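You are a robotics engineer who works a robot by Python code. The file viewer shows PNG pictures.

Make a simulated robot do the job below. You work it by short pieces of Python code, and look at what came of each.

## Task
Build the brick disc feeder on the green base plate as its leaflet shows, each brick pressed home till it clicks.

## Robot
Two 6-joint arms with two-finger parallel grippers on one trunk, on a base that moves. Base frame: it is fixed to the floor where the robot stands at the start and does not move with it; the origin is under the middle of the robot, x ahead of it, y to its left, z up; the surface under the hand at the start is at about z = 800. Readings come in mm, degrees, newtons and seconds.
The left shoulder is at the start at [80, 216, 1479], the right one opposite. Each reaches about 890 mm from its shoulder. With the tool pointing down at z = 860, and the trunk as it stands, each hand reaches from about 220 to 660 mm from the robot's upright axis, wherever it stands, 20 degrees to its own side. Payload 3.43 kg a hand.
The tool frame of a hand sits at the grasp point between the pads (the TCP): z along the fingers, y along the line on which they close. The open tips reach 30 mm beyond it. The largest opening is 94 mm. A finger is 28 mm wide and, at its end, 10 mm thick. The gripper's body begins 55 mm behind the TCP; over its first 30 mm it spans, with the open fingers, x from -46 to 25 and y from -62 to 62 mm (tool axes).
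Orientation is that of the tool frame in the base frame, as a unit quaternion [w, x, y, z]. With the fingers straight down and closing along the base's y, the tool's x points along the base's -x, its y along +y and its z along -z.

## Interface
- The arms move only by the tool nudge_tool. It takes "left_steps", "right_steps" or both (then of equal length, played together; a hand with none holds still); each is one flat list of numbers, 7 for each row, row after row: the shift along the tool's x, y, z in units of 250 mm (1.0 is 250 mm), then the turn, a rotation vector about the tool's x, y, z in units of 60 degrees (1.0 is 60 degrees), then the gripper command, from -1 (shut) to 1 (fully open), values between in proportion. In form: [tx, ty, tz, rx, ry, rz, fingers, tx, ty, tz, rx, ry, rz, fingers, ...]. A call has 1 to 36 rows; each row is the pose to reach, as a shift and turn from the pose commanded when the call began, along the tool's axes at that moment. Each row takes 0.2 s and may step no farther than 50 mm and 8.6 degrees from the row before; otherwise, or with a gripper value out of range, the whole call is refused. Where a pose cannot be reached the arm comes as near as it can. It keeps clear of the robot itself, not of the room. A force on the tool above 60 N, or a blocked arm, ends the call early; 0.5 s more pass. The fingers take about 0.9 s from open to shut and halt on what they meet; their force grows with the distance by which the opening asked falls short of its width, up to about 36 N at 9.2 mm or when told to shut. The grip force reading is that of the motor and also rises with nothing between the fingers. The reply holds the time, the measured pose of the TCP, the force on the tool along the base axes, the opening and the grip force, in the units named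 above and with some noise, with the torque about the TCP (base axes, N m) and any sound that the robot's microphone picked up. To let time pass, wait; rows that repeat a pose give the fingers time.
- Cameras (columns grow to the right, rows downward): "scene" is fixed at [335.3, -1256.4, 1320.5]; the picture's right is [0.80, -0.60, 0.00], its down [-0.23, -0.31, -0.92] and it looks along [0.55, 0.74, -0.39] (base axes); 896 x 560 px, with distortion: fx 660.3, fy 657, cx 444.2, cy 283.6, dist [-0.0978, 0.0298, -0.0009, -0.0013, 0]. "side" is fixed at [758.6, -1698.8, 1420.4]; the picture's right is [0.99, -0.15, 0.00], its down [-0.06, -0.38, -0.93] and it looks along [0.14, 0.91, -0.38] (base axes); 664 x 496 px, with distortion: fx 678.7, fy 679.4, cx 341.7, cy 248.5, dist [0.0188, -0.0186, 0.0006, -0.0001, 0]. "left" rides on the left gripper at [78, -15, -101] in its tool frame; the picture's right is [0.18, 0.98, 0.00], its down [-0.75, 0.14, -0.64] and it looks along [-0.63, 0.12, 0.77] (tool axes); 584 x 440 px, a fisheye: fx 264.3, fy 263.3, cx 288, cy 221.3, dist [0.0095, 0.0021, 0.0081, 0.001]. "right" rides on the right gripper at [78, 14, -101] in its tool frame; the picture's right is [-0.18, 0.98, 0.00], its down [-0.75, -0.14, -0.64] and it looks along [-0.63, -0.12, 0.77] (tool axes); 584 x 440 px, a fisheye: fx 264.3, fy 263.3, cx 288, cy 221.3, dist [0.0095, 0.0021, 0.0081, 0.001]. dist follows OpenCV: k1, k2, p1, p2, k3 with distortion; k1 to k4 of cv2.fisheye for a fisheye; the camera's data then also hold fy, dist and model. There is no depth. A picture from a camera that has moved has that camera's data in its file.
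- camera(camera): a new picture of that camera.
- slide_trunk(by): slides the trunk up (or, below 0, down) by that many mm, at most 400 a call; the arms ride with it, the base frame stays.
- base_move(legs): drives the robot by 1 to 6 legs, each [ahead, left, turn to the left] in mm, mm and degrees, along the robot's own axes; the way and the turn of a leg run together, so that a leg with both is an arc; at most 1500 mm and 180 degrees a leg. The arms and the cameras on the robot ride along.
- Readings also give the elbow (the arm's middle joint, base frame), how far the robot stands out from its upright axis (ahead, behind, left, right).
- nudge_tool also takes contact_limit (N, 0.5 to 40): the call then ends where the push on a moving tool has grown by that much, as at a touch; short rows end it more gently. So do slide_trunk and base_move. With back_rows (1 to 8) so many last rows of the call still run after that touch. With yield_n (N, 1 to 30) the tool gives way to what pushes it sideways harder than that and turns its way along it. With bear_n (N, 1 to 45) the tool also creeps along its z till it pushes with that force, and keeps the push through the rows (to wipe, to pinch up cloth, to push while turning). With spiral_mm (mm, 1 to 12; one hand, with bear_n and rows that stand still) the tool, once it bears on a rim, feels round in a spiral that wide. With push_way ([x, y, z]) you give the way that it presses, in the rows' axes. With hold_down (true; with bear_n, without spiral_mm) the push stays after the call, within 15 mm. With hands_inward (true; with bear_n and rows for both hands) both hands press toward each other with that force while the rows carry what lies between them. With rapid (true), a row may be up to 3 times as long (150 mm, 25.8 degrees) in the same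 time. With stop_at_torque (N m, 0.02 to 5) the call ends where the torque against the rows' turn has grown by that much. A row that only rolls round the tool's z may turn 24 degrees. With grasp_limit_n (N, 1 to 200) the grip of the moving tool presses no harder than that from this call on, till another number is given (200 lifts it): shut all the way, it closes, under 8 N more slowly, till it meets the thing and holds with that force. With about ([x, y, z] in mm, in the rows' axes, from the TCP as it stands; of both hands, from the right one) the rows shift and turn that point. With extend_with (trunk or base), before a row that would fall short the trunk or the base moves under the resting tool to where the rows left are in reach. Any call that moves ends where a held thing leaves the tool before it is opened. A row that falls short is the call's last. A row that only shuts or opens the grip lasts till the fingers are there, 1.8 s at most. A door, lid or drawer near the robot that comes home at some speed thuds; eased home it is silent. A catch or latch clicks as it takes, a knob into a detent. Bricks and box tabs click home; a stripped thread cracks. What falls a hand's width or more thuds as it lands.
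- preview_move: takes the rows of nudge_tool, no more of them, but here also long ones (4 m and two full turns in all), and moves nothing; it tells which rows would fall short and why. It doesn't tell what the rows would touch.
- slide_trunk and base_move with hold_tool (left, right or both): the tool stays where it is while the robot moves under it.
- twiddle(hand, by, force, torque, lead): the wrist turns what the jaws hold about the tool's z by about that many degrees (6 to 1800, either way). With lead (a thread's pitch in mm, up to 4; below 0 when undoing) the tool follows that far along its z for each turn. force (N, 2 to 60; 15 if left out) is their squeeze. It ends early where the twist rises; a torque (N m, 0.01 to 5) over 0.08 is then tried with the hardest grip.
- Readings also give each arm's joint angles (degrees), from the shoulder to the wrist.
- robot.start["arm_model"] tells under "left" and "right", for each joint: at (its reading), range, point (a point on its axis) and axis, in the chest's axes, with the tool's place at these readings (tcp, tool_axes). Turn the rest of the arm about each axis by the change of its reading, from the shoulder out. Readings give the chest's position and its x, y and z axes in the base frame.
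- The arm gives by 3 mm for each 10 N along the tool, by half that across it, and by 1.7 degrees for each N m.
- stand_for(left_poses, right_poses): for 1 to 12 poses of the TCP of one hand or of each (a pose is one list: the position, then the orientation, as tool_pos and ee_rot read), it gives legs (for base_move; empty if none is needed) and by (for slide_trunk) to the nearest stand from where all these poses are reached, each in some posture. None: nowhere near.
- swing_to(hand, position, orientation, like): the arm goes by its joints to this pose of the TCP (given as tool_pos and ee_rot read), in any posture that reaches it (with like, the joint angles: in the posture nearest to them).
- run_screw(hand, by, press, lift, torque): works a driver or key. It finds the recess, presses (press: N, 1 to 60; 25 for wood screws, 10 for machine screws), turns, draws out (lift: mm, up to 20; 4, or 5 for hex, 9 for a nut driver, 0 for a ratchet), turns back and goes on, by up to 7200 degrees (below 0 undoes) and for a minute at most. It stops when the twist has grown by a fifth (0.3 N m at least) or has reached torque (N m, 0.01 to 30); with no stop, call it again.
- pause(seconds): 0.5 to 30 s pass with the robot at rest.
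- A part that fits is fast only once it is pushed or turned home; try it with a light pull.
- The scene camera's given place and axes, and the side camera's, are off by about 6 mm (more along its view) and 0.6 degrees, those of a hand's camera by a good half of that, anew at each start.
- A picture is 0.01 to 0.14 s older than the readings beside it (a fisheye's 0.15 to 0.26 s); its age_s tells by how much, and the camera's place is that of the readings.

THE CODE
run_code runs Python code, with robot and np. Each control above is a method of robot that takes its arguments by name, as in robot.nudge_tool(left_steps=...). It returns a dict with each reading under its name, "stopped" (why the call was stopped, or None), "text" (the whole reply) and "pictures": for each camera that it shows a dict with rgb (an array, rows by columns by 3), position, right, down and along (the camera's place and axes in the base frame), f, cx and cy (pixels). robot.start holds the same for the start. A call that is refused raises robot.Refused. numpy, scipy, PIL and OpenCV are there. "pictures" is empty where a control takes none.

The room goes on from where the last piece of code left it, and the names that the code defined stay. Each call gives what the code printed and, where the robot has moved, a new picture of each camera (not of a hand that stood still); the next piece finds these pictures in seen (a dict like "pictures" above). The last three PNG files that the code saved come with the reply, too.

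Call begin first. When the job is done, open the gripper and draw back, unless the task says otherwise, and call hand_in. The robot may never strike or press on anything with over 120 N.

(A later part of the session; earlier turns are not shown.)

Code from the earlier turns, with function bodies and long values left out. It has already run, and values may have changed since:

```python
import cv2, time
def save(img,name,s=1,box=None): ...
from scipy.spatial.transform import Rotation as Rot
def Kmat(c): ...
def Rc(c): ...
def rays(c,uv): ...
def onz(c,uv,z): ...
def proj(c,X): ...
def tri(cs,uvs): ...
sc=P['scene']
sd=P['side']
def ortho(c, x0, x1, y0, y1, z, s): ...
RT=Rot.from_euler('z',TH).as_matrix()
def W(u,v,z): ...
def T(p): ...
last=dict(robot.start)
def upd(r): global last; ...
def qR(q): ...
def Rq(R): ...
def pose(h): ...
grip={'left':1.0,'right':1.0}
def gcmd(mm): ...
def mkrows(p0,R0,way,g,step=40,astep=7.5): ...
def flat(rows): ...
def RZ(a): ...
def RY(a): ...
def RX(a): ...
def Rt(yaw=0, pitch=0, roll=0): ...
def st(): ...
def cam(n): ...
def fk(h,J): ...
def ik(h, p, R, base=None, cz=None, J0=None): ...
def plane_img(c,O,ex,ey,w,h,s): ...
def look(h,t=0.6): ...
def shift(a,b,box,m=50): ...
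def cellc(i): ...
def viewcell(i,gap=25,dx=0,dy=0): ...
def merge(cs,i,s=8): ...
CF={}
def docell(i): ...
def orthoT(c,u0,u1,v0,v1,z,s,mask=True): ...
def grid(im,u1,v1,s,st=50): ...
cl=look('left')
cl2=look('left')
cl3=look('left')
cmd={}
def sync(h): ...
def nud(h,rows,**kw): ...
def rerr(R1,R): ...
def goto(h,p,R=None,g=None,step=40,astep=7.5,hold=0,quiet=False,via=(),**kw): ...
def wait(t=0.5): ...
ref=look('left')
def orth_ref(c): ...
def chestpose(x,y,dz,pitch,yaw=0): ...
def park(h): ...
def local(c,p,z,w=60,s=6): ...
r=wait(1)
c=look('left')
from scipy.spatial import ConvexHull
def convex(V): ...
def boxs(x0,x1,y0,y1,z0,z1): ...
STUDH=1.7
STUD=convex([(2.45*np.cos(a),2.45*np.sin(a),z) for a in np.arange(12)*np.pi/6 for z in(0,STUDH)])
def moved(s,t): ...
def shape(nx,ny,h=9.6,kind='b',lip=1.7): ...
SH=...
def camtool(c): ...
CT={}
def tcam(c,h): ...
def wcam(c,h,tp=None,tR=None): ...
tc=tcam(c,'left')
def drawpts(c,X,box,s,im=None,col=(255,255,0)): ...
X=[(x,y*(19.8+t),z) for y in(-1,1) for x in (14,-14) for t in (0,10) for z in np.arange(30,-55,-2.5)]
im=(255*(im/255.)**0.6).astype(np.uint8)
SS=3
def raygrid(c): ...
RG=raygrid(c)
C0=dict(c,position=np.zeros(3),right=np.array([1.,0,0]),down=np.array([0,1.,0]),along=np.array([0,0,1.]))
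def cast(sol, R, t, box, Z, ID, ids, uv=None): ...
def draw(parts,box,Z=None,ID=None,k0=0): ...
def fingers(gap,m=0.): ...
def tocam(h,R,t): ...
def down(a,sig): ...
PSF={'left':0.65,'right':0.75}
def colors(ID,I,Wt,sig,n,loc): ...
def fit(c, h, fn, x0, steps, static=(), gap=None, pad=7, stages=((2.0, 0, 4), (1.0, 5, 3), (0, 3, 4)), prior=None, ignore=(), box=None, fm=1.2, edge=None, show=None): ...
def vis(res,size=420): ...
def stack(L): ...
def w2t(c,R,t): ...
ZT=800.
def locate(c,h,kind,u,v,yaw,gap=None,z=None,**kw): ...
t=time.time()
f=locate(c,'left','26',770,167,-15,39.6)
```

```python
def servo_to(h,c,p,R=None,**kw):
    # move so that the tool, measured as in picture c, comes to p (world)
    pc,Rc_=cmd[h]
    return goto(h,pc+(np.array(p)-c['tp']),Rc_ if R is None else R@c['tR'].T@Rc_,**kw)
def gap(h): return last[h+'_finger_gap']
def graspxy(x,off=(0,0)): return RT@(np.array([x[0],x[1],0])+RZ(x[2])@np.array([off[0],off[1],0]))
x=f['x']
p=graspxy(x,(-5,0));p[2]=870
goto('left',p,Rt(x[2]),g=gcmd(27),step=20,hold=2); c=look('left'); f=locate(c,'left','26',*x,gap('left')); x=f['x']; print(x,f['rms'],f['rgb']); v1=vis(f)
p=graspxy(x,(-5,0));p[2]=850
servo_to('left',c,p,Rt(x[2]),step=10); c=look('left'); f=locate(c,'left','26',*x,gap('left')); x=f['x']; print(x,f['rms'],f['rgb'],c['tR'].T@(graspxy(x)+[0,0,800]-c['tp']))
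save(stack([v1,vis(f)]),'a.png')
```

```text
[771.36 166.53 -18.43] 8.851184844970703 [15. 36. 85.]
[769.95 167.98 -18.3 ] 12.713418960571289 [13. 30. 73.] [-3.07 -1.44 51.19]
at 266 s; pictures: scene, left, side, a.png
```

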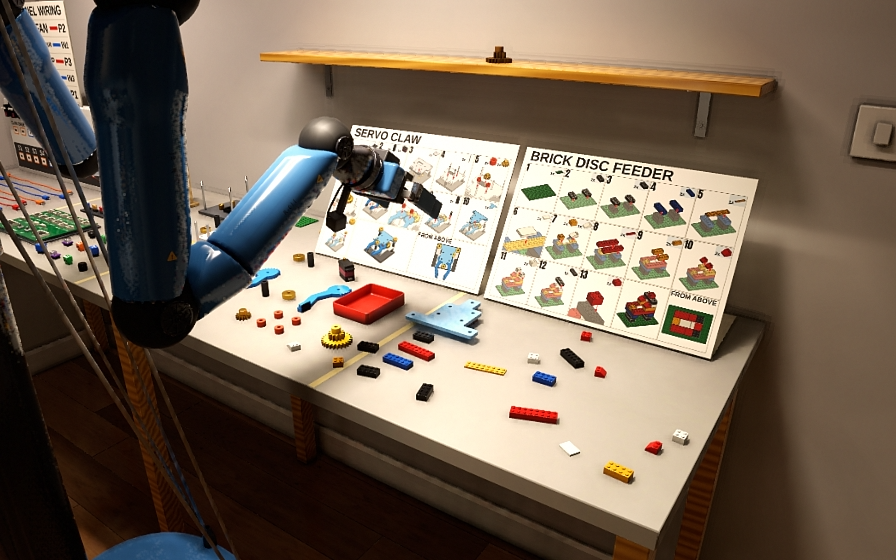

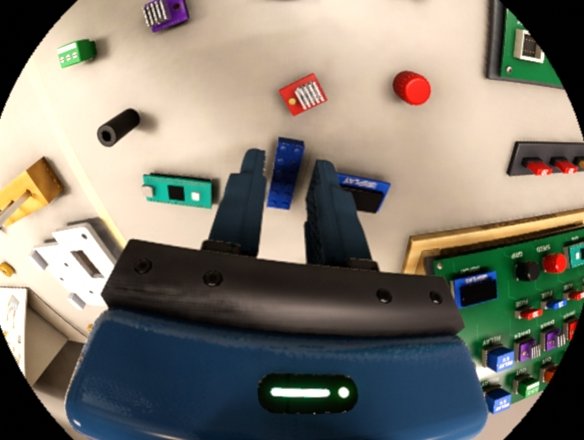

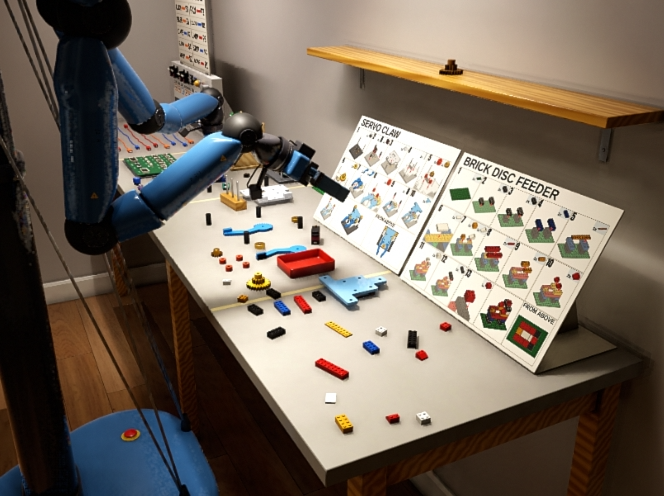

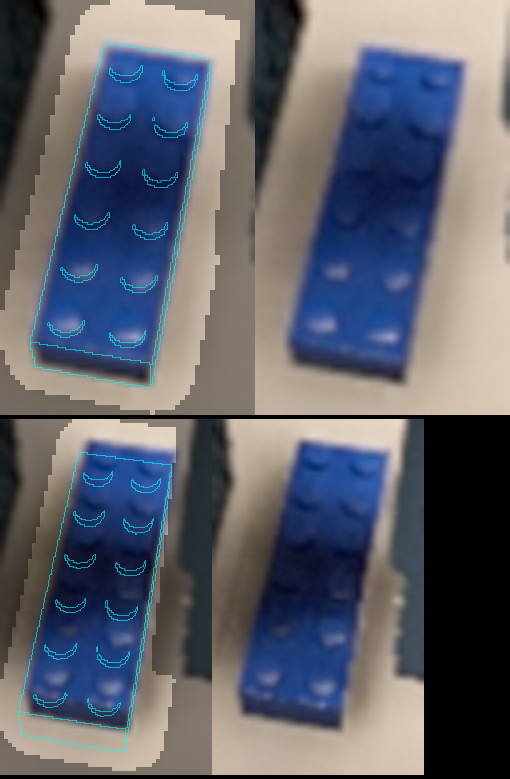

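```python
def rel(h,d,**kw): return goto(h,cmd[h][0]+np.array(d,float),**kw)
def setgrip(h,g,n=3,**kw):
    r=nud(h,[[0,0,0,0,0,0,g]]*n,**kw)
    if r['stopped']: print('STOPPED',r['stopped'])
    return r
def snd(r):
    L=[l for l in r['text'].split('\n') if l.split(':')[0] not in r or 'sound' in l or 'hear' in l]
    return L
r=rel('left',(0,0,833.5-c['tp'][2]),step=3,contact_limit=4); print(T(pose('left')[0]))
c=look('left'); save(c['rgb'],'a.png',4,(200,110,400,260))
r=setgrip('left',-1,2); print(gap('left'),last['left_grasp_force'],snd(r))
r=rel('left',(0,0,70),step=12); print(gap('left'),last['left_grasp_force'],snd(r)); c=look('left'); save(c['rgb'],'b.png',4,(200,110,400,260))
```

```text
[766.99 172.6  834.3 ]
14.5 35.6 []
14.5 36.3 []
at 271 s; pictures: scene, left, side, a.png, b.png
```

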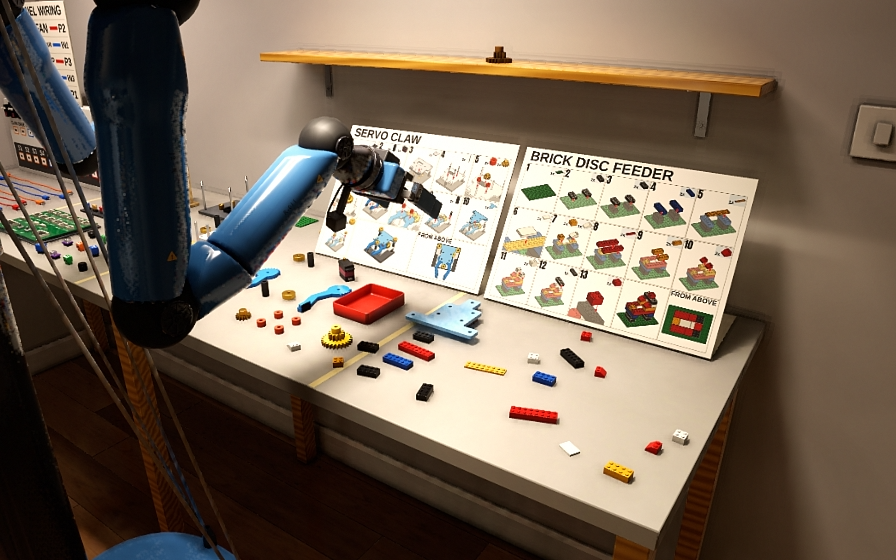

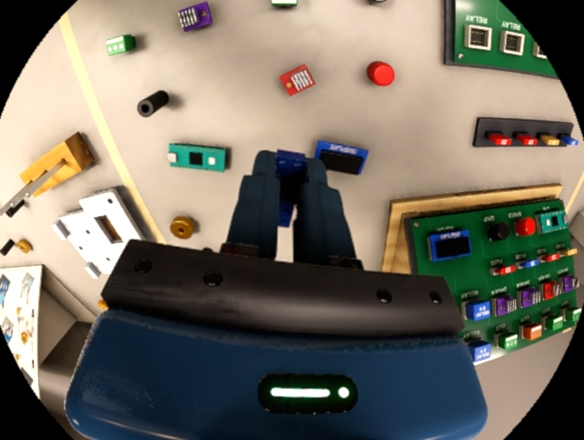

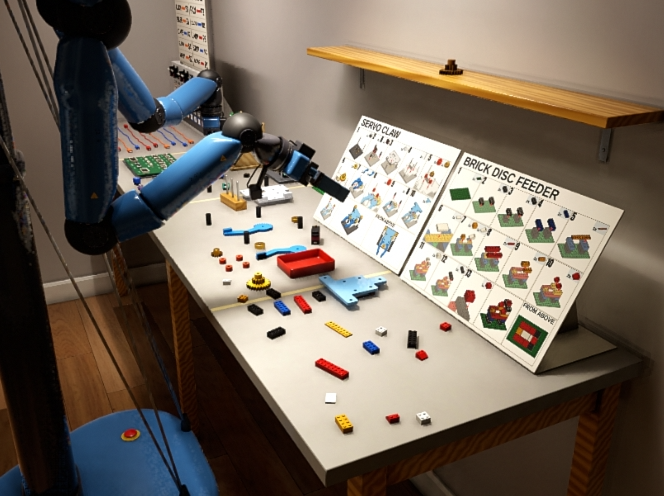

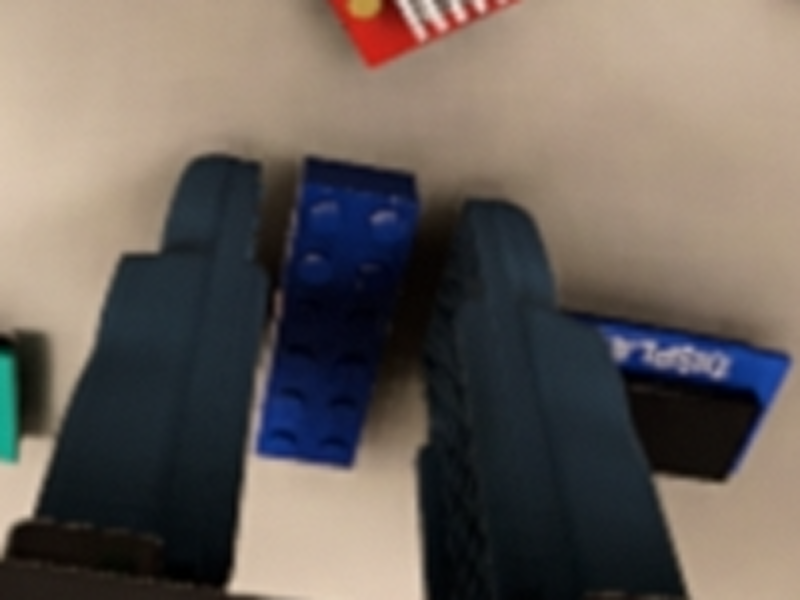

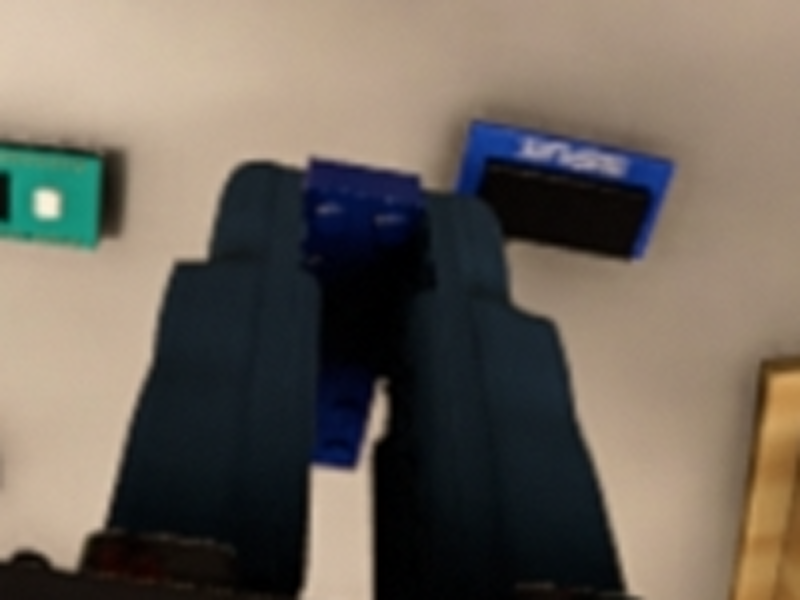

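```python
for cz in (1350,1300): print(cz,[ik('left',W(u,v,z),Rt(y),(278,-735,0),cz)[:2] for u,v,z,y in[(800,-850,834,-30),(800,-850,900,-30),(610,-912,830,0)]])
goto('left',W(740,100,985),Rt(0,5))
goto('left',W(760,-150,1000),Rt(0,25))
p,R=chestpose(380,-330,-330,55,-20); sync('right'); goto('right',p,R)
r=upd(robot.base_move(legs=[[0,-322,0.4]]));print(r['stopped']); wait(); sync('left');sync('right'); st()
goto('left',W(770,-780,940),Rt(-30,0)); c=look('left'); st()
save(grid(orthoT(c,650,950,-1000,-650,805,2.5),950,-650,2.5),'a.png')
```

```text
1350 [(array([-36.77,  34.13,   0.  ,  56.75,   0.01, -90.9 ,   6.77]), 0.0), (array([ -36.77,   34.17,    0.  ,   68.53,    0.01, -102.72,    6.77]), 0.0), (array([-57.27,  18.02,   0.  ,  81.84,   0.01, -99.87,  57.26]), 0.0)]
1300 [(array([ -36.77,   33.92,    0.  ,   66.1 ,    0.01, -100.03,    6.77]), 0.0), (array([ -36.77,   35.76,    0.  ,   74.84,    0.01, -110.62,    6.77]), 0.0), (array([ -57.27,   19.09,    0.  ,   89.3 ,    0.01, -108.41,   57.26]), 0.0)]
goto off left 40.7 7.7 time_s: 271.9
left_tool_pos: [671.2, 354.4, 954.7]
left_ee_rot: [0.027, -0.094, 0.995, 0.004]
left_force: [0.5, -0.5, 1.0]
left_wrist_torque: [-0.01, 0.0, 0.01]
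left_finger_gap: 14.5
left_grasp_force: 36.1
left_joint angles: [40.9, 27.7, 0.0, 89.8, 2.3, -115.3, -47.0]
left_elbow: [502.7, 96.2, 1045.
goto off left 261.7 21.4 time_s: 273.1
left_tool_pos: [678.8, 337.9, 955.4]
left_ee_rot: [0.041, -0.098, 0.994, 0.007]
left_force: [0.2, 0.2, 0.0]
left_wrist_torque: [0.0, 0.0, 0.01]
left_finger_gap: 14.5
left_grasp_force: 36.2
left_joint angles: [39.6, 25.4, 0.0, 93.6, 3.5, -115.3, -44.6]
left_elbow: [502.2, 86.8, 1036.7]

goto off right 18.9 3.2 time_s: 274.3
left_tool_pos: [677.4, 337.6, 955.3]
left_ee_rot: [0.043, -0.101, 0.994, 0.009]
left_force: [0.0, 0.1, -0.4]
left_wrist_torque: [0.0, 0.04, 0.02]
left_finger_gap: 14.5
left_grasp_force: 36.1
left_joint angles: [39.6, 25.1, 0.0, 94.0, 3.5, -115.2, -44.3]
left_elbow: [500.9, 83.4, 1039.1
None
base uv [ 272.86 -717.67] hd -0.4 chest z 1350.3 out [513.0, 387.0, 577.0, 384.0]
left [ 747.15 -199.8   956.  ] ypr [-6.61 -5.01  0.52] gap 14.5 gf 35.9 F [0.7, -0.2, 0.5] J [39.6, 25.1, 0.0, 94.0, 3.5, -115.1, -44.3]
right [  668.34 -1041.32  1018.9 ] ypr [-17.17 -54.92   0.06] gap 93.8 gf 0.0 F [1.0, -0.1, 0.1] J [19.5, -26.6, 0.0, 146.6, 2.3, -65.2, -2.4]
goto off left 572.3 23.4 time_s: 278.1
left_tool_pos: [776.0, 37.3, 953.7]
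left_ee_rot: [0.042, -0.097, 0.994, 0.01]
left_force: [0.7, 0.0, 0.0]
left_wrist_torque: [0.01, 0.0, -0.04]
left_finger_gap: 14.5
left_grasp_force: 36.1
left_joint angles: [38.8, 24.3, 0.0, 94.9, 3.4, -115.3, -44.0]
left_elbow: [596.4, -215.5, 1035.1
base uv [ 272.95 -717.7 ] hd -0.4 chest z 1350.3 out [514.0, 387.0, 569.0, 384.0]
left [ 748.56 -208.28  953.7 ] ypr [-7.07 -4.9   0.67] gap 14.5 gf 36.3 F [-0.6, -0.1, 0.1] J [38.7, 24.3, 0.0, 94.9, 3.4, -115.3, -44.0]
right [  668.37 -1041.22  1019.  ] ypr [-17.34 -54.93   0.15] gap 93.8 gf 0.0 F [0.4, 0.4, 0.0] J [19.5, -26.6, 0.0, 146.6, 2.3, -65.2, -2.4]
at 279 s; pictures: scene, right, left, side, a.png
```

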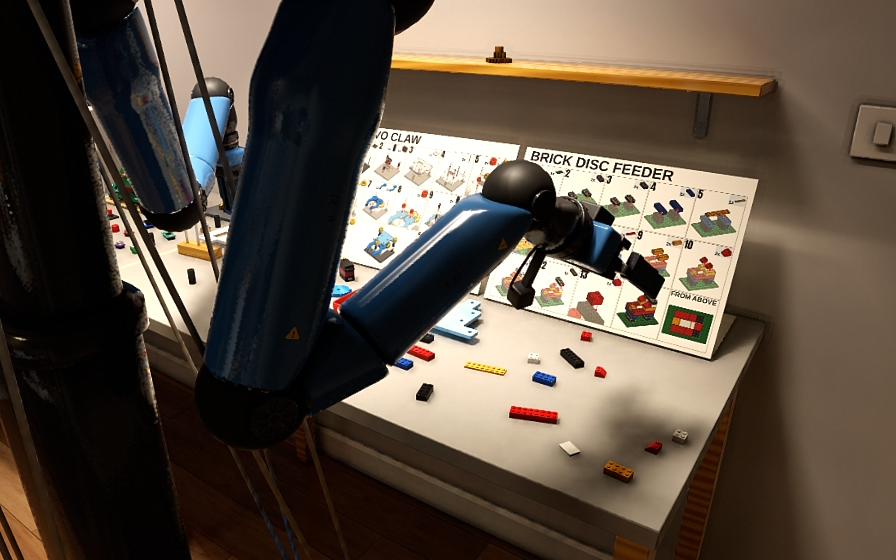

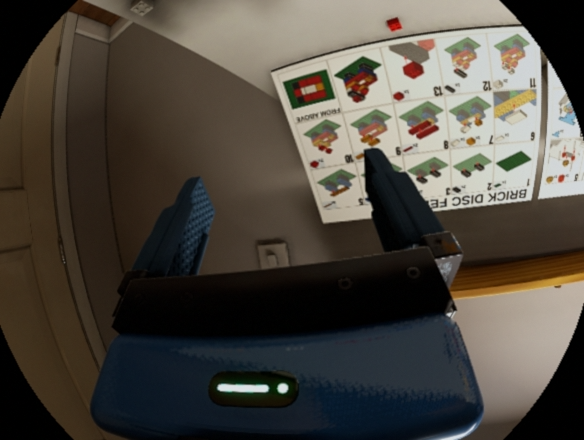

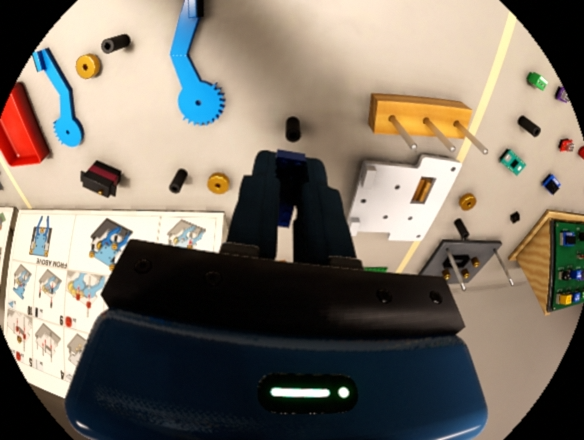

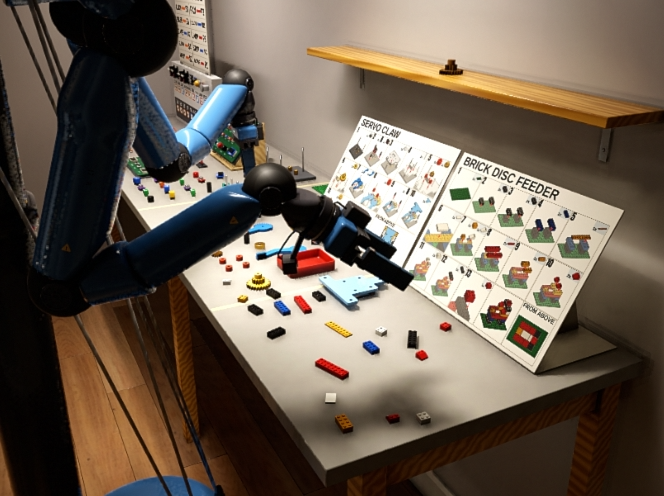

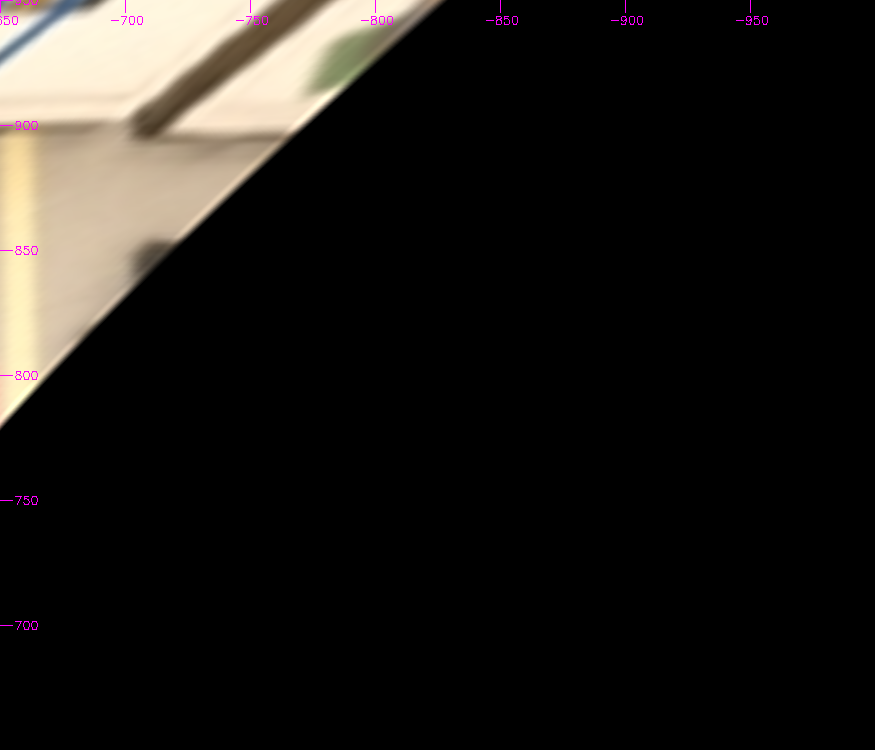

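```python
class Fail(Exception): pass
def reach(h,p0,R0,p,R,n=5,base=None,cz=None):
    J=last[h+'_joint angles']; rv=Rot.from_matrix(R0.T@R).as_rotvec(); worst=0
    for i in range(1,n+1):
        J,e,el=ik(h,p0+(p-p0)*i/n,R0@Rot.from_rotvec(rv*i/n).as_matrix(),base,cz,J0=J)
        if e>0.5 or abs(J[5])>114 or J[3]>145 or J[3]<12 or abs(J[6])>170: return False,(i,J,e)
    return True,(n,J,e)
def goto(h,p,R=None,g=None,step=40,astep=7.5,hold=0,quiet=False,check=True,**kw):
    p=np.array(p,float)
    if R is None: R=cmd[h][1]
    if check and (np.linalg.norm(p-cmd[h][0])>8 or np.linalg.norm(rerr(R,cmd[h][1]))>3):
        ok,info=reach(h,*cmd[h],p,R)
        if not ok: raise Fail(f'unreachable {h} {T(p)} {info}')
    for it in range(6):
        rows=mkrows(*cmd[h],[(p,R)],grip[h] if g is None else g,step,astep)
        rows+= [rows[-1]]*hold
        r=nud(h,rows[:36],**kw)
        if r['stopped']:
            if not quiet: raise Fail('STOPPED '+str(r['stopped']))
            return r
        if len(rows)<=36: break
    p1,R1=pose(h)
    e=np.linalg.norm(p1-p); a=np.linalg.norm(rerr(R1,R))
    if e>10 or a>3: raise Fail(f'goto off {h} {e:.1f} {a:.1f} {snd(r)}')
    if e>5 or a>1.5: print('goto off',h,round(e,1),round(a,1))
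    return r
def trunk(z):
    r=upd(robot.slide_trunk(by=float(z-last['chest position'][2]))); wait(); sync('left');sync('right')
    if r['stopped']: raise Fail(r['stopped'])
def drive(u,v,hd=0,**kw):
    b=last['robot x, y, heading']; d=RZ(-b[2])@(W(u,v,0)-[b[0],b[1],0]); a=hd+18.3-b[2]
    legs=[[float(d[0]),float(d[1]),0.]]
    if abs(a)>1: legs.append([0.,0.,float(a)])
    r=upd(robot.base_move(legs=legs,**kw)); wait(); sync('left');sync('right')
    if r['stopped']: raise Fail(r['stopped'])
trunk(1380)
goto('left',W(740,-400,970),Rt(-10,20))
goto('left',W(770,-800,920),Rt(-30,3)); c=look('left'); st()
save(grid(orthoT(c,650,950,-1000,-650,805,2.5),950,-650,2.5),'a.png')
```

```text
Traceback (most recent call last):
  File "code27", line 38, in <module>
    goto('left',W(740,-400,970),Rt(-10,20))
    ~~~~^^^^^^^^^^^^^^^^^^^^^^^^^^^^^^^^^^^
  File "code27", line 14, in goto
    if not ok: raise Fail(f'unreachable {h} {T(p)} {info}')
               ^^^^^^^^^^^^^^^^^^^^^^^^^^^^^^^^^^^^^^^^^^^^
Fail: unreachable left [ 740. -400.  970.] (1, array([  35.96,   19.58,    0.  ,  101.98,    5.63, -115.  ,  -40.58]), 1.6)
at 280 s; pictures: scene, right, left, side
```

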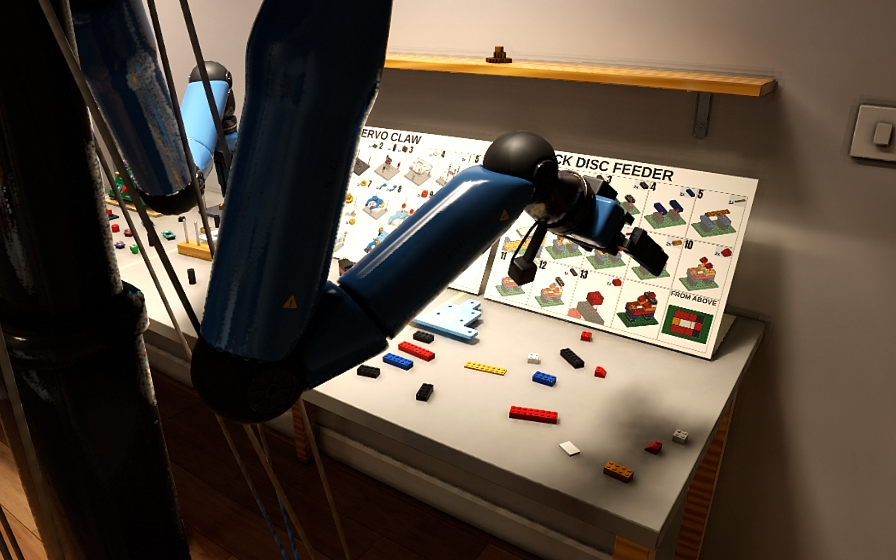

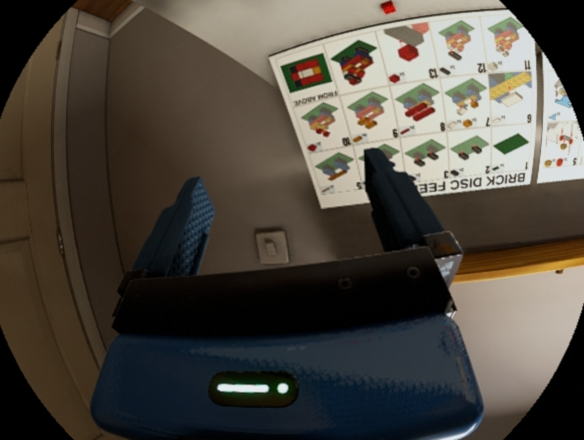

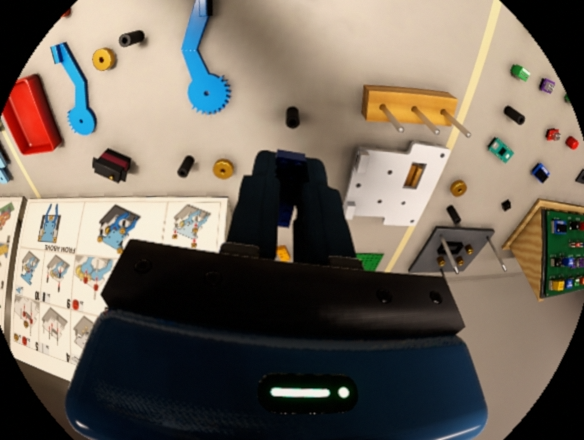

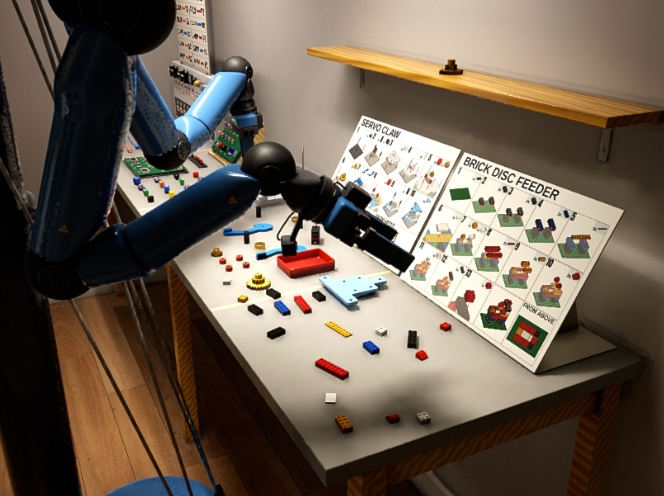

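```python
goto('left',W(765,-210,975),Rt(0,25))
goto('left',W(770,-500,950),Rt(-10,20))
goto('left',W(770,-800,920),Rt(-30,3)); c=look('left'); st()
save(grid(orthoT(c,650,950,-1000,-650,805,2.5),950,-650,2.5),'a.png')
```

```text
base uv [ 272.95 -717.7 ] hd -0.4 chest z 1375.8 out [546.0, 387.0, 343.0, 383.0]
left [ 772.12 -799.79  920.7 ] ypr [-29.91  -3.09   0.2 ] gap 14.5 gf 35.7 F [-0.6, -0.4, 1.2] J [-35.2, 24.9, 0.0, 82.8, -0.5, -104.7, 5.5]
right [  667.1  -1041.22  1047.5 ] ypr [-17.34 -54.93   0.15] gap 93.8 gf 0.1 F [0.4, -0.9, -0.3] J [19.5, -26.4, 0.0, 147.0, 2.3, -65.8, -2.4]
at 287 s; pictures: scene, left, side, a.png
```

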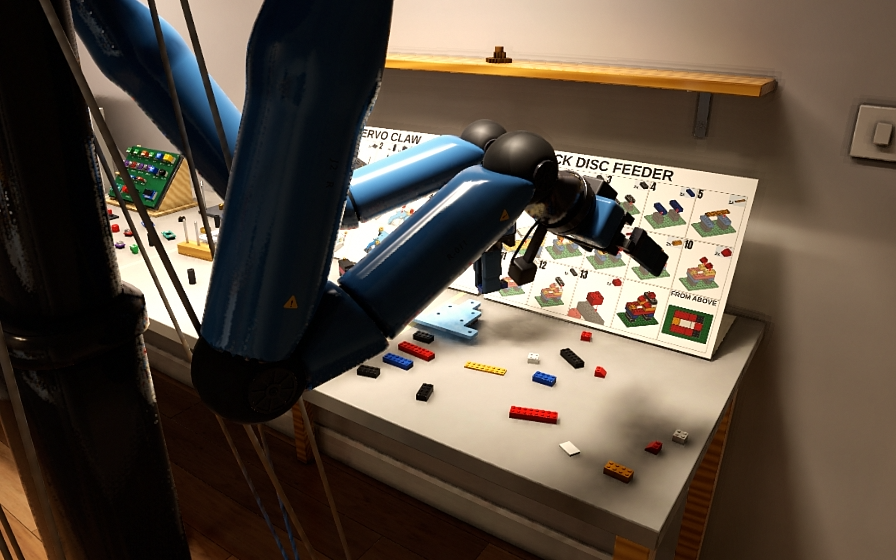

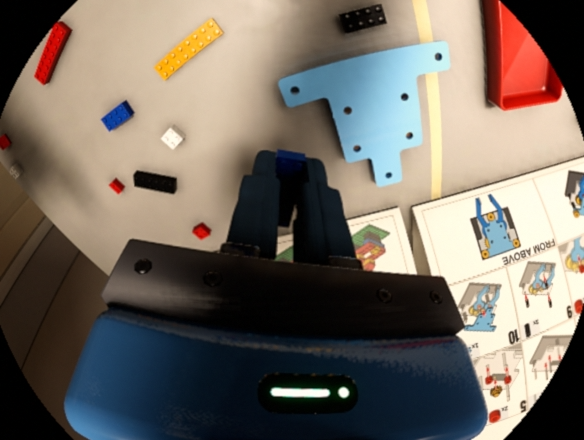

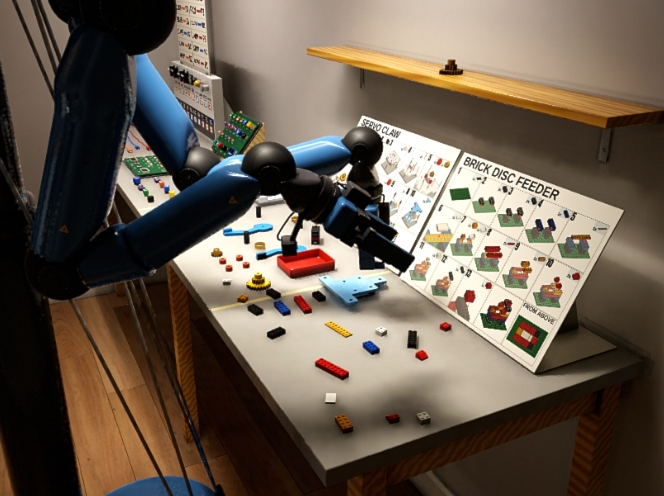

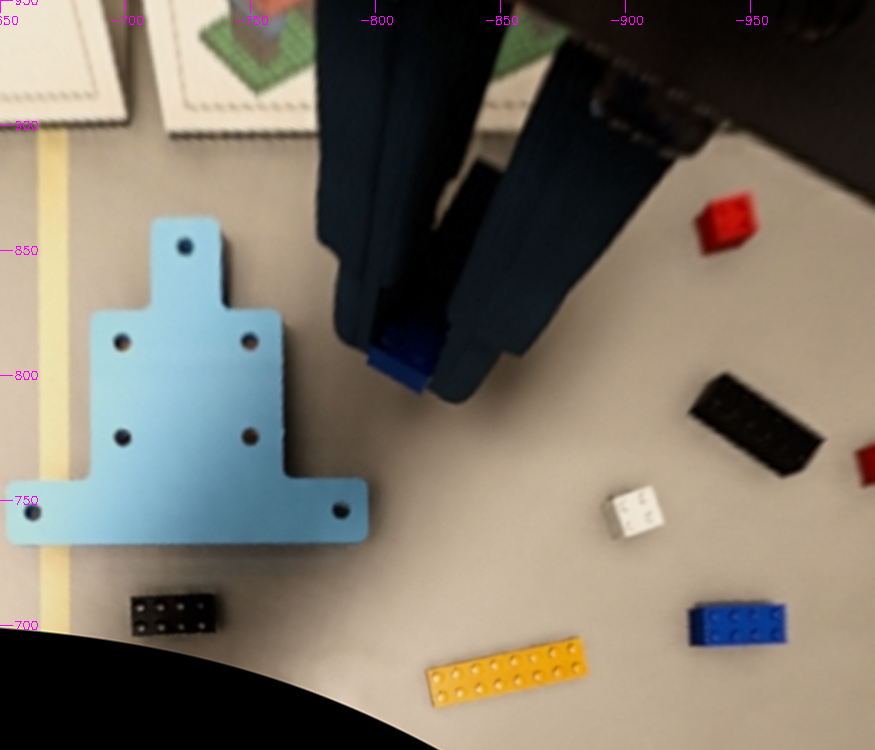

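```python
def putdown(h,u,v,yaw,ztouch,opening,pitch=0,up=70):
    goto(h,W(u,v,ztouch+45),Rt(yaw,pitch),step=30)
    goto(h,W(u,v,ztouch+8),step=15)
    r=goto(h,W(u,v,ztouch-5),step=1.5,contact_limit=2.5,quiet=True); print('down',r['stopped'],T(pose(h)[0]),last[h+'_force'])
    if not r['stopped']: raise Fail('no touch')
    setgrip(h,gcmd(opening),2)
    rel(h,(0,0,20),step=6); rel(h,(0,0,up-20),step=25)
putdown('left',785,-845,0,834,32)
c=look('left'); f=locate(c,'left','26',790,-845,0,gap('left')); print(f['x'],f['rms']); st()
```

```text
down stopped in row 8 (left hand): the force on the tool changed by as much as was asked; the commanded pose now lies on the row's line, as far along as the tool got [ 786.27 -845.86  833.6 ] [0.3, -0.8, 2.0]
[ 792.47 -847.68    0.09] 5.795938014984131
base uv [ 272.86 -717.67] hd -0.4 chest z 1376.2 out [565.0, 387.0, 343.0, 384.0]
left [ 784.53 -846.34  902.2 ] ypr [ 0.12 -0.34 -0.06] gap 31.6 gf 0.1 F [0.2, -0.7, 0.5] J [-38.2, 33.1, 0.0, 66.0, -0.1, -98.9, 38.5]
right [  668.18 -1041.47  1047.9 ] ypr [-17.34 -54.93   0.15] gap 93.8 gf 0.0 F [0.1, -0.4, -0.5] J [19.5, -26.4, 0.0, 147.0, 2.3, -65.8, -2.3]
at 295 s; pictures: scene, left, side
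```

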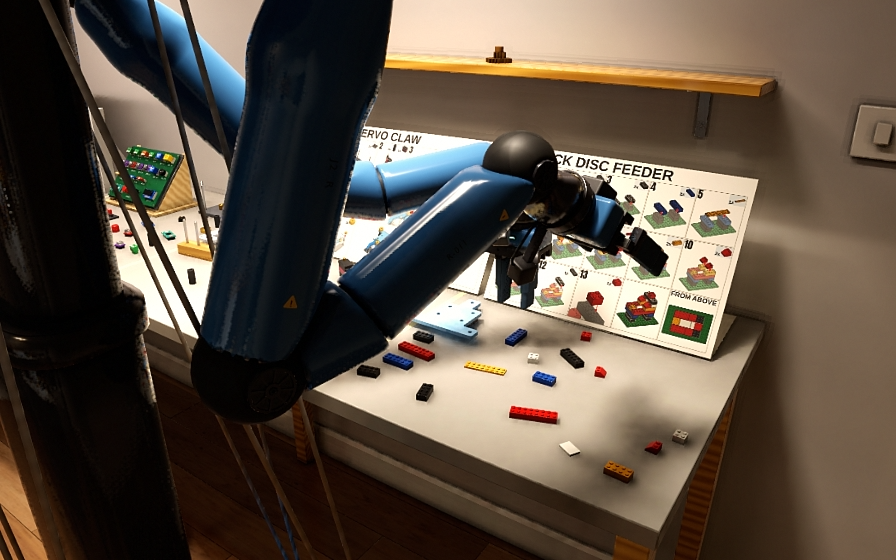

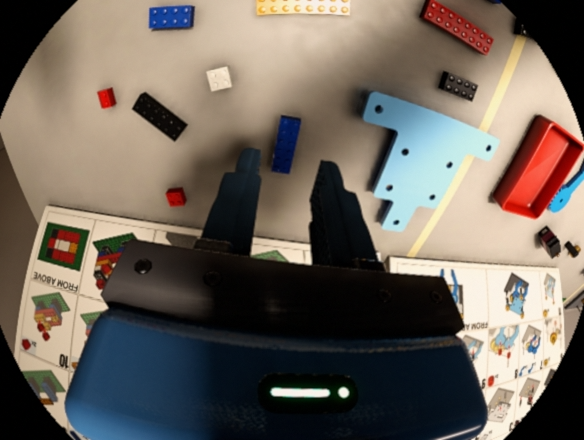

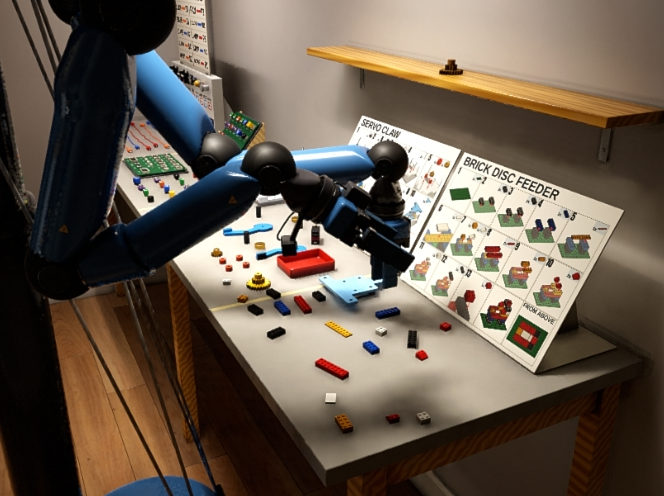

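```python
goto('left',W(770,-800,935),Rt(-15,10))
goto('left',W(750,-480,1000),Rt(0,35))
drive(273,-440); drive(340,-440); trunk(1300); st()
goto('left',W(930,-170,930),Rt(0,12)); c=look('left'); st()
f=locate(c,'left','24',1015,-203,13,gap('left')); print(f['x'],f['rms']); save(vis(f),'b.png')
save(grid(orthoT(c,850,1150,-350,50,802,2.5),1150,50,2.5),'a.png')
```

```text
base uv [ 342.37 -440.27] hd -0.2 chest z 1301.0 out [504.0, 378.0, 379.0, 383.0]
left [ 820.35 -197.89  923.  ] ypr [ -0.23 -35.01   0.09] gap 31.6 gf 0.1 F [0.8, 0.1, 1.5] J [5.7, -6.0, 0.0, 131.5, 3.1, -90.5, -4.5]
right [ 737.79 -761.89  970.9 ] ypr [-17.25 -54.87  -0.03] gap 93.8 gf 0.0 F [-0.6, 0.3, 0.1] J [19.4, -26.4, 0.0, 146.9, 2.2, -65.6, -2.3]
base uv [ 342.37 -440.27] hd -0.2 chest z 1301.0 out [617.0, 378.0, 379.0, 383.0]
left [ 930.17 -168.38  931.2 ] ypr [  0.   -12.17  -0.22] gap 31.6 gf 0.0 F [-0.1, -0.2, -0.1] J [7.3, 23.9, 0.0, 100.0, 1.8, -111.8, -6.1]
right [ 737.82 -761.8   970.9 ] ypr [-17.25 -54.87  -0.03] gap 93.8 gf 0.2 F [-0.3, 0.0, 1.1] J [19.4, -26.4, 0.0, 146.9, 2.2, -65.6, -2.3]
[1011.26 -204.87    1.9 ] 16.048877716064453
at 308 s; pictures: scene, right, left, side, b.png, a.png
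```

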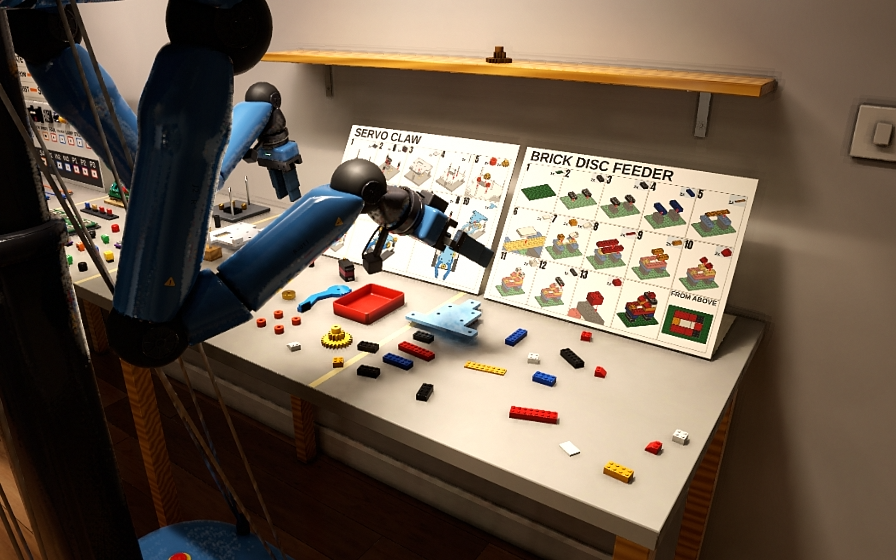

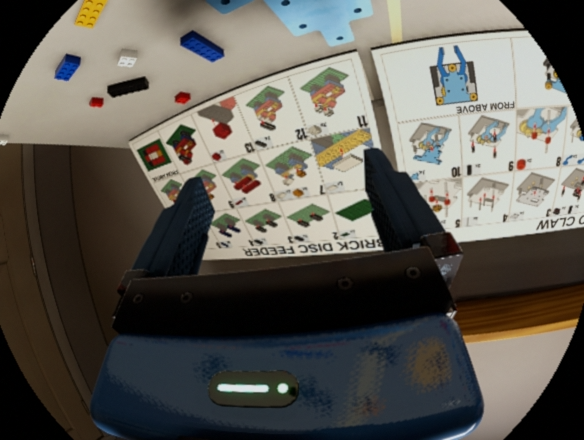

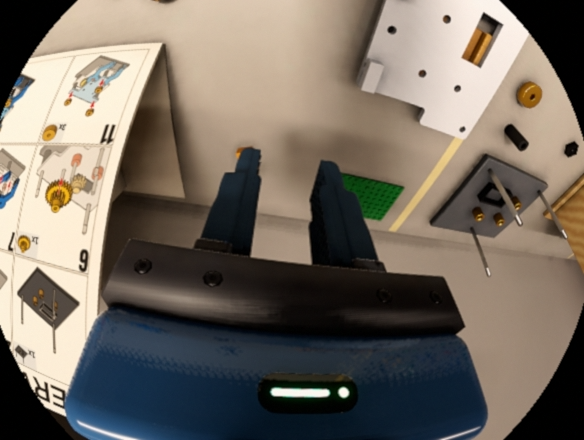

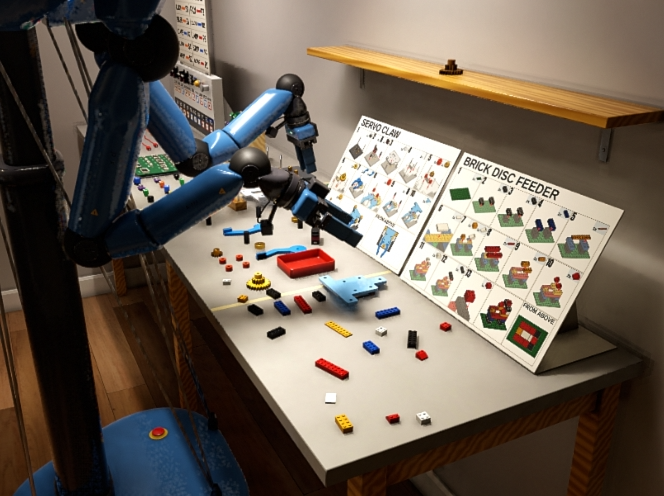

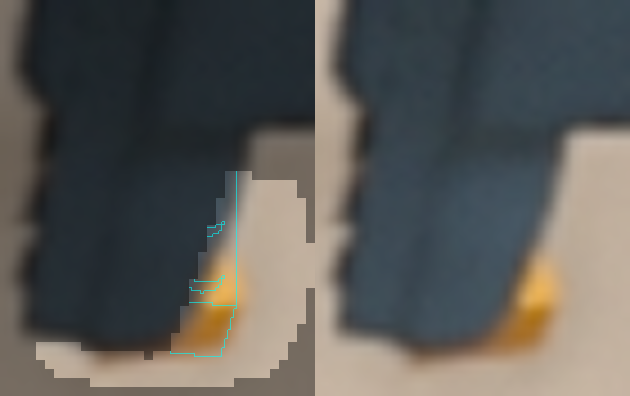

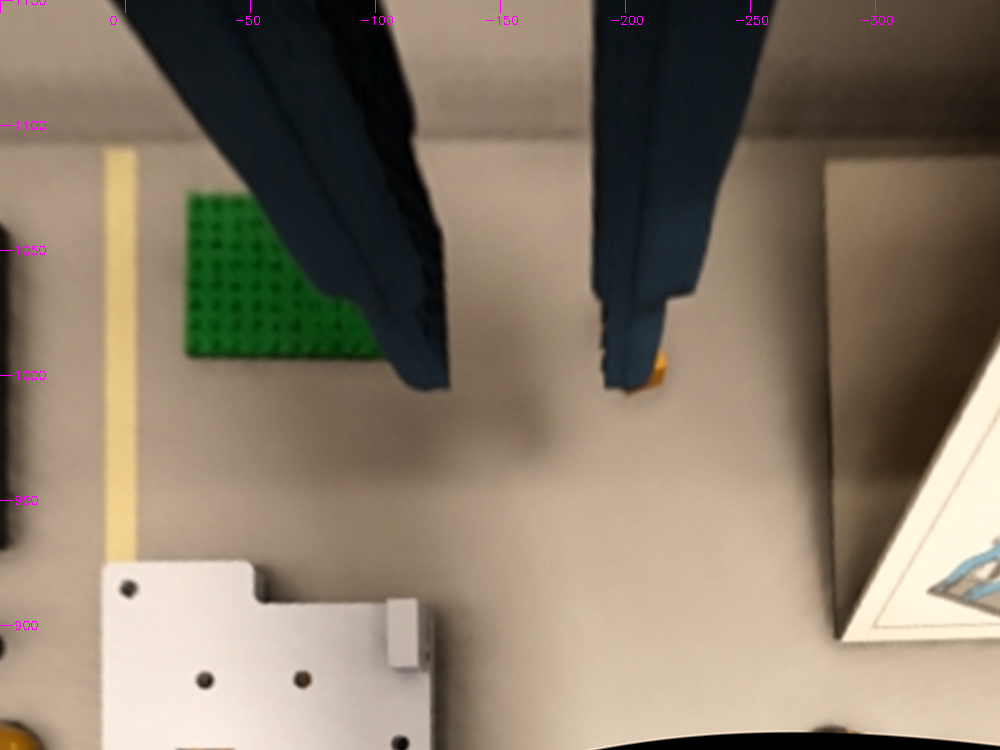

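```python
print('bracket bottom',T(tri([sc,sd],[(700,136),(603,160)])),T(tri([sc,sd],[(329,96),(363,89)])),'shelf left front',T(tri([sc,sd],[(261,58),(307,51)])))
goto('left',W(990,-195,885),Rt(8,2),g=gcmd(45),step=25); c=look('left'); st()
f=locate(c,'left','24',1012,-203,13,gap('left')); print(f['x'],f['rms']); save(vis(f),'b.png')
```

```text
bracket bottom [1151.44 -997.52 1106.63] [1169.69  -60.13 1102.35] shelf left front [1027.16   21.5  1206.67]
base uv [ 342.37 -440.27] hd -0.2 chest z 1301.0 out [692.0, 378.0, 379.0, 383.0]
left [ 990.83 -195.82  884.2 ] ypr [ 7.83 -2.22 -0.05] gap 44.8 gf 0.1 F [0.0, 0.2, 0.1] J [3.2, 36.4, 0.0, 70.8, -0.1, -105.0, 5.1]
right [ 737.69 -761.86  970.9 ] ypr [-17.25 -54.87  -0.03] gap 93.8 gf 0.0 F [-1.0, -0.1, -0.5] J [19.4, -26.4, 0.0, 146.9, 2.2, -65.6, -2.3]
[1009.44 -201.3    18.57] 7.199717044830322
at 310 s; pictures: scene, left, side, b.png
```

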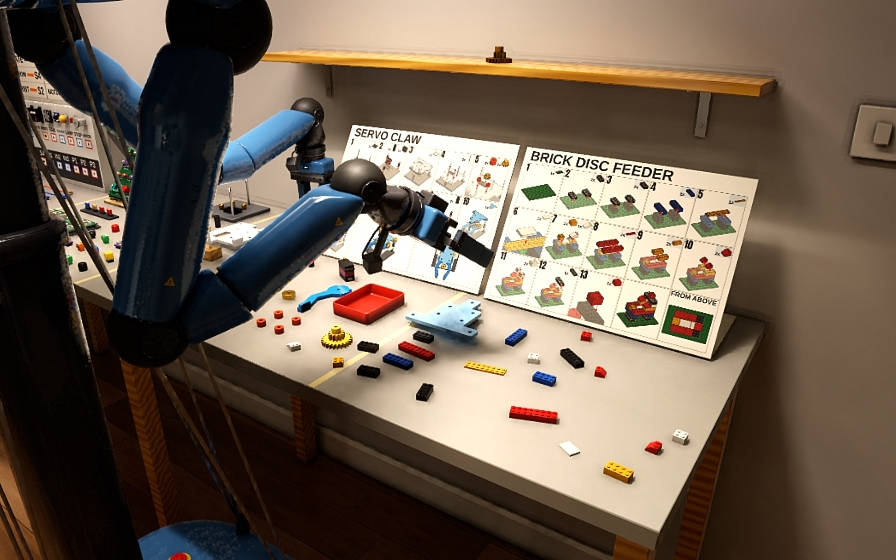

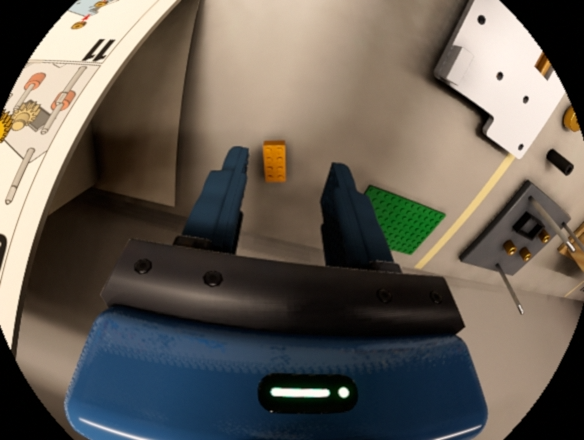

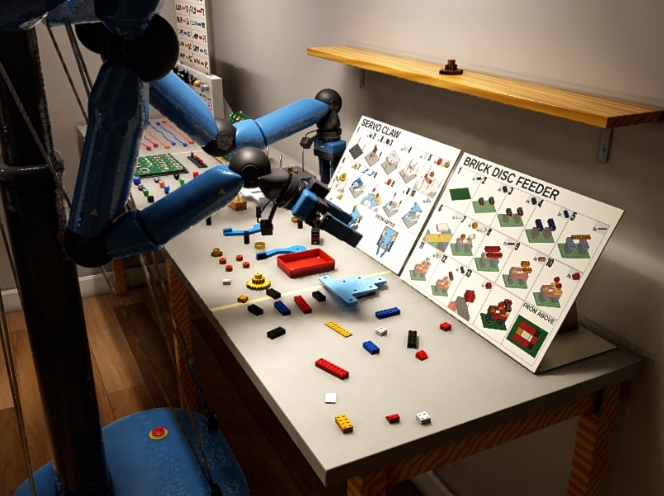

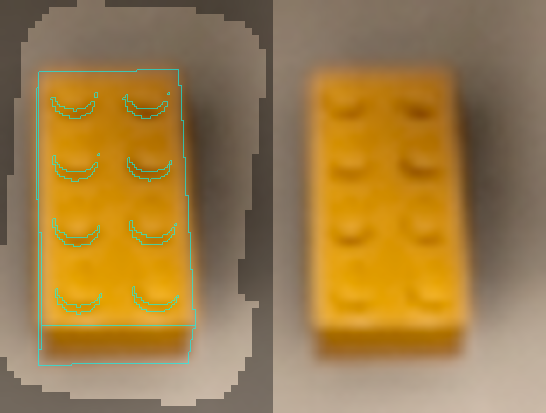

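```python
x=f['x']; p=graspxy(x,(-2,2.5));p[2]=850
servo_to('left',c,p,Rt(11),step=10,contact_limit=4); c=look('left'); f=locate(c,'left','24',*x,gap('left')); x=f['x']; d=c['tR'].T@(graspxy(x)+[0,0,800]-c['tp']); print(x,f['rms'],f['rgb'],d)
if abs(d[1])<6 and abs(d[0])<6 and f['rgb'][0]>2*f['rgb'][2]:
    rel('left',(0,0,833.5-c['tp'][2]),step=3,contact_limit=4); print(T(pose('left')[0]))
    r=setgrip('left',-1,2); print(gap('left'),last['left_grasp_force'],snd(r))
    rel('left',(0,0,30),step=10); goto('left',W(960,-180,900),Rt(0,8),step=25); print(gap('left'))
```

```text
[1010.21 -201.31   19.11] 5.24368143081665 [137.  73.   3.] [-5.16 -3.45 50.18]
[1004.24 -199.52  833.5 ]
14.7 35.6 []
14.7
at 317 s; pictures: scene, left, side
```

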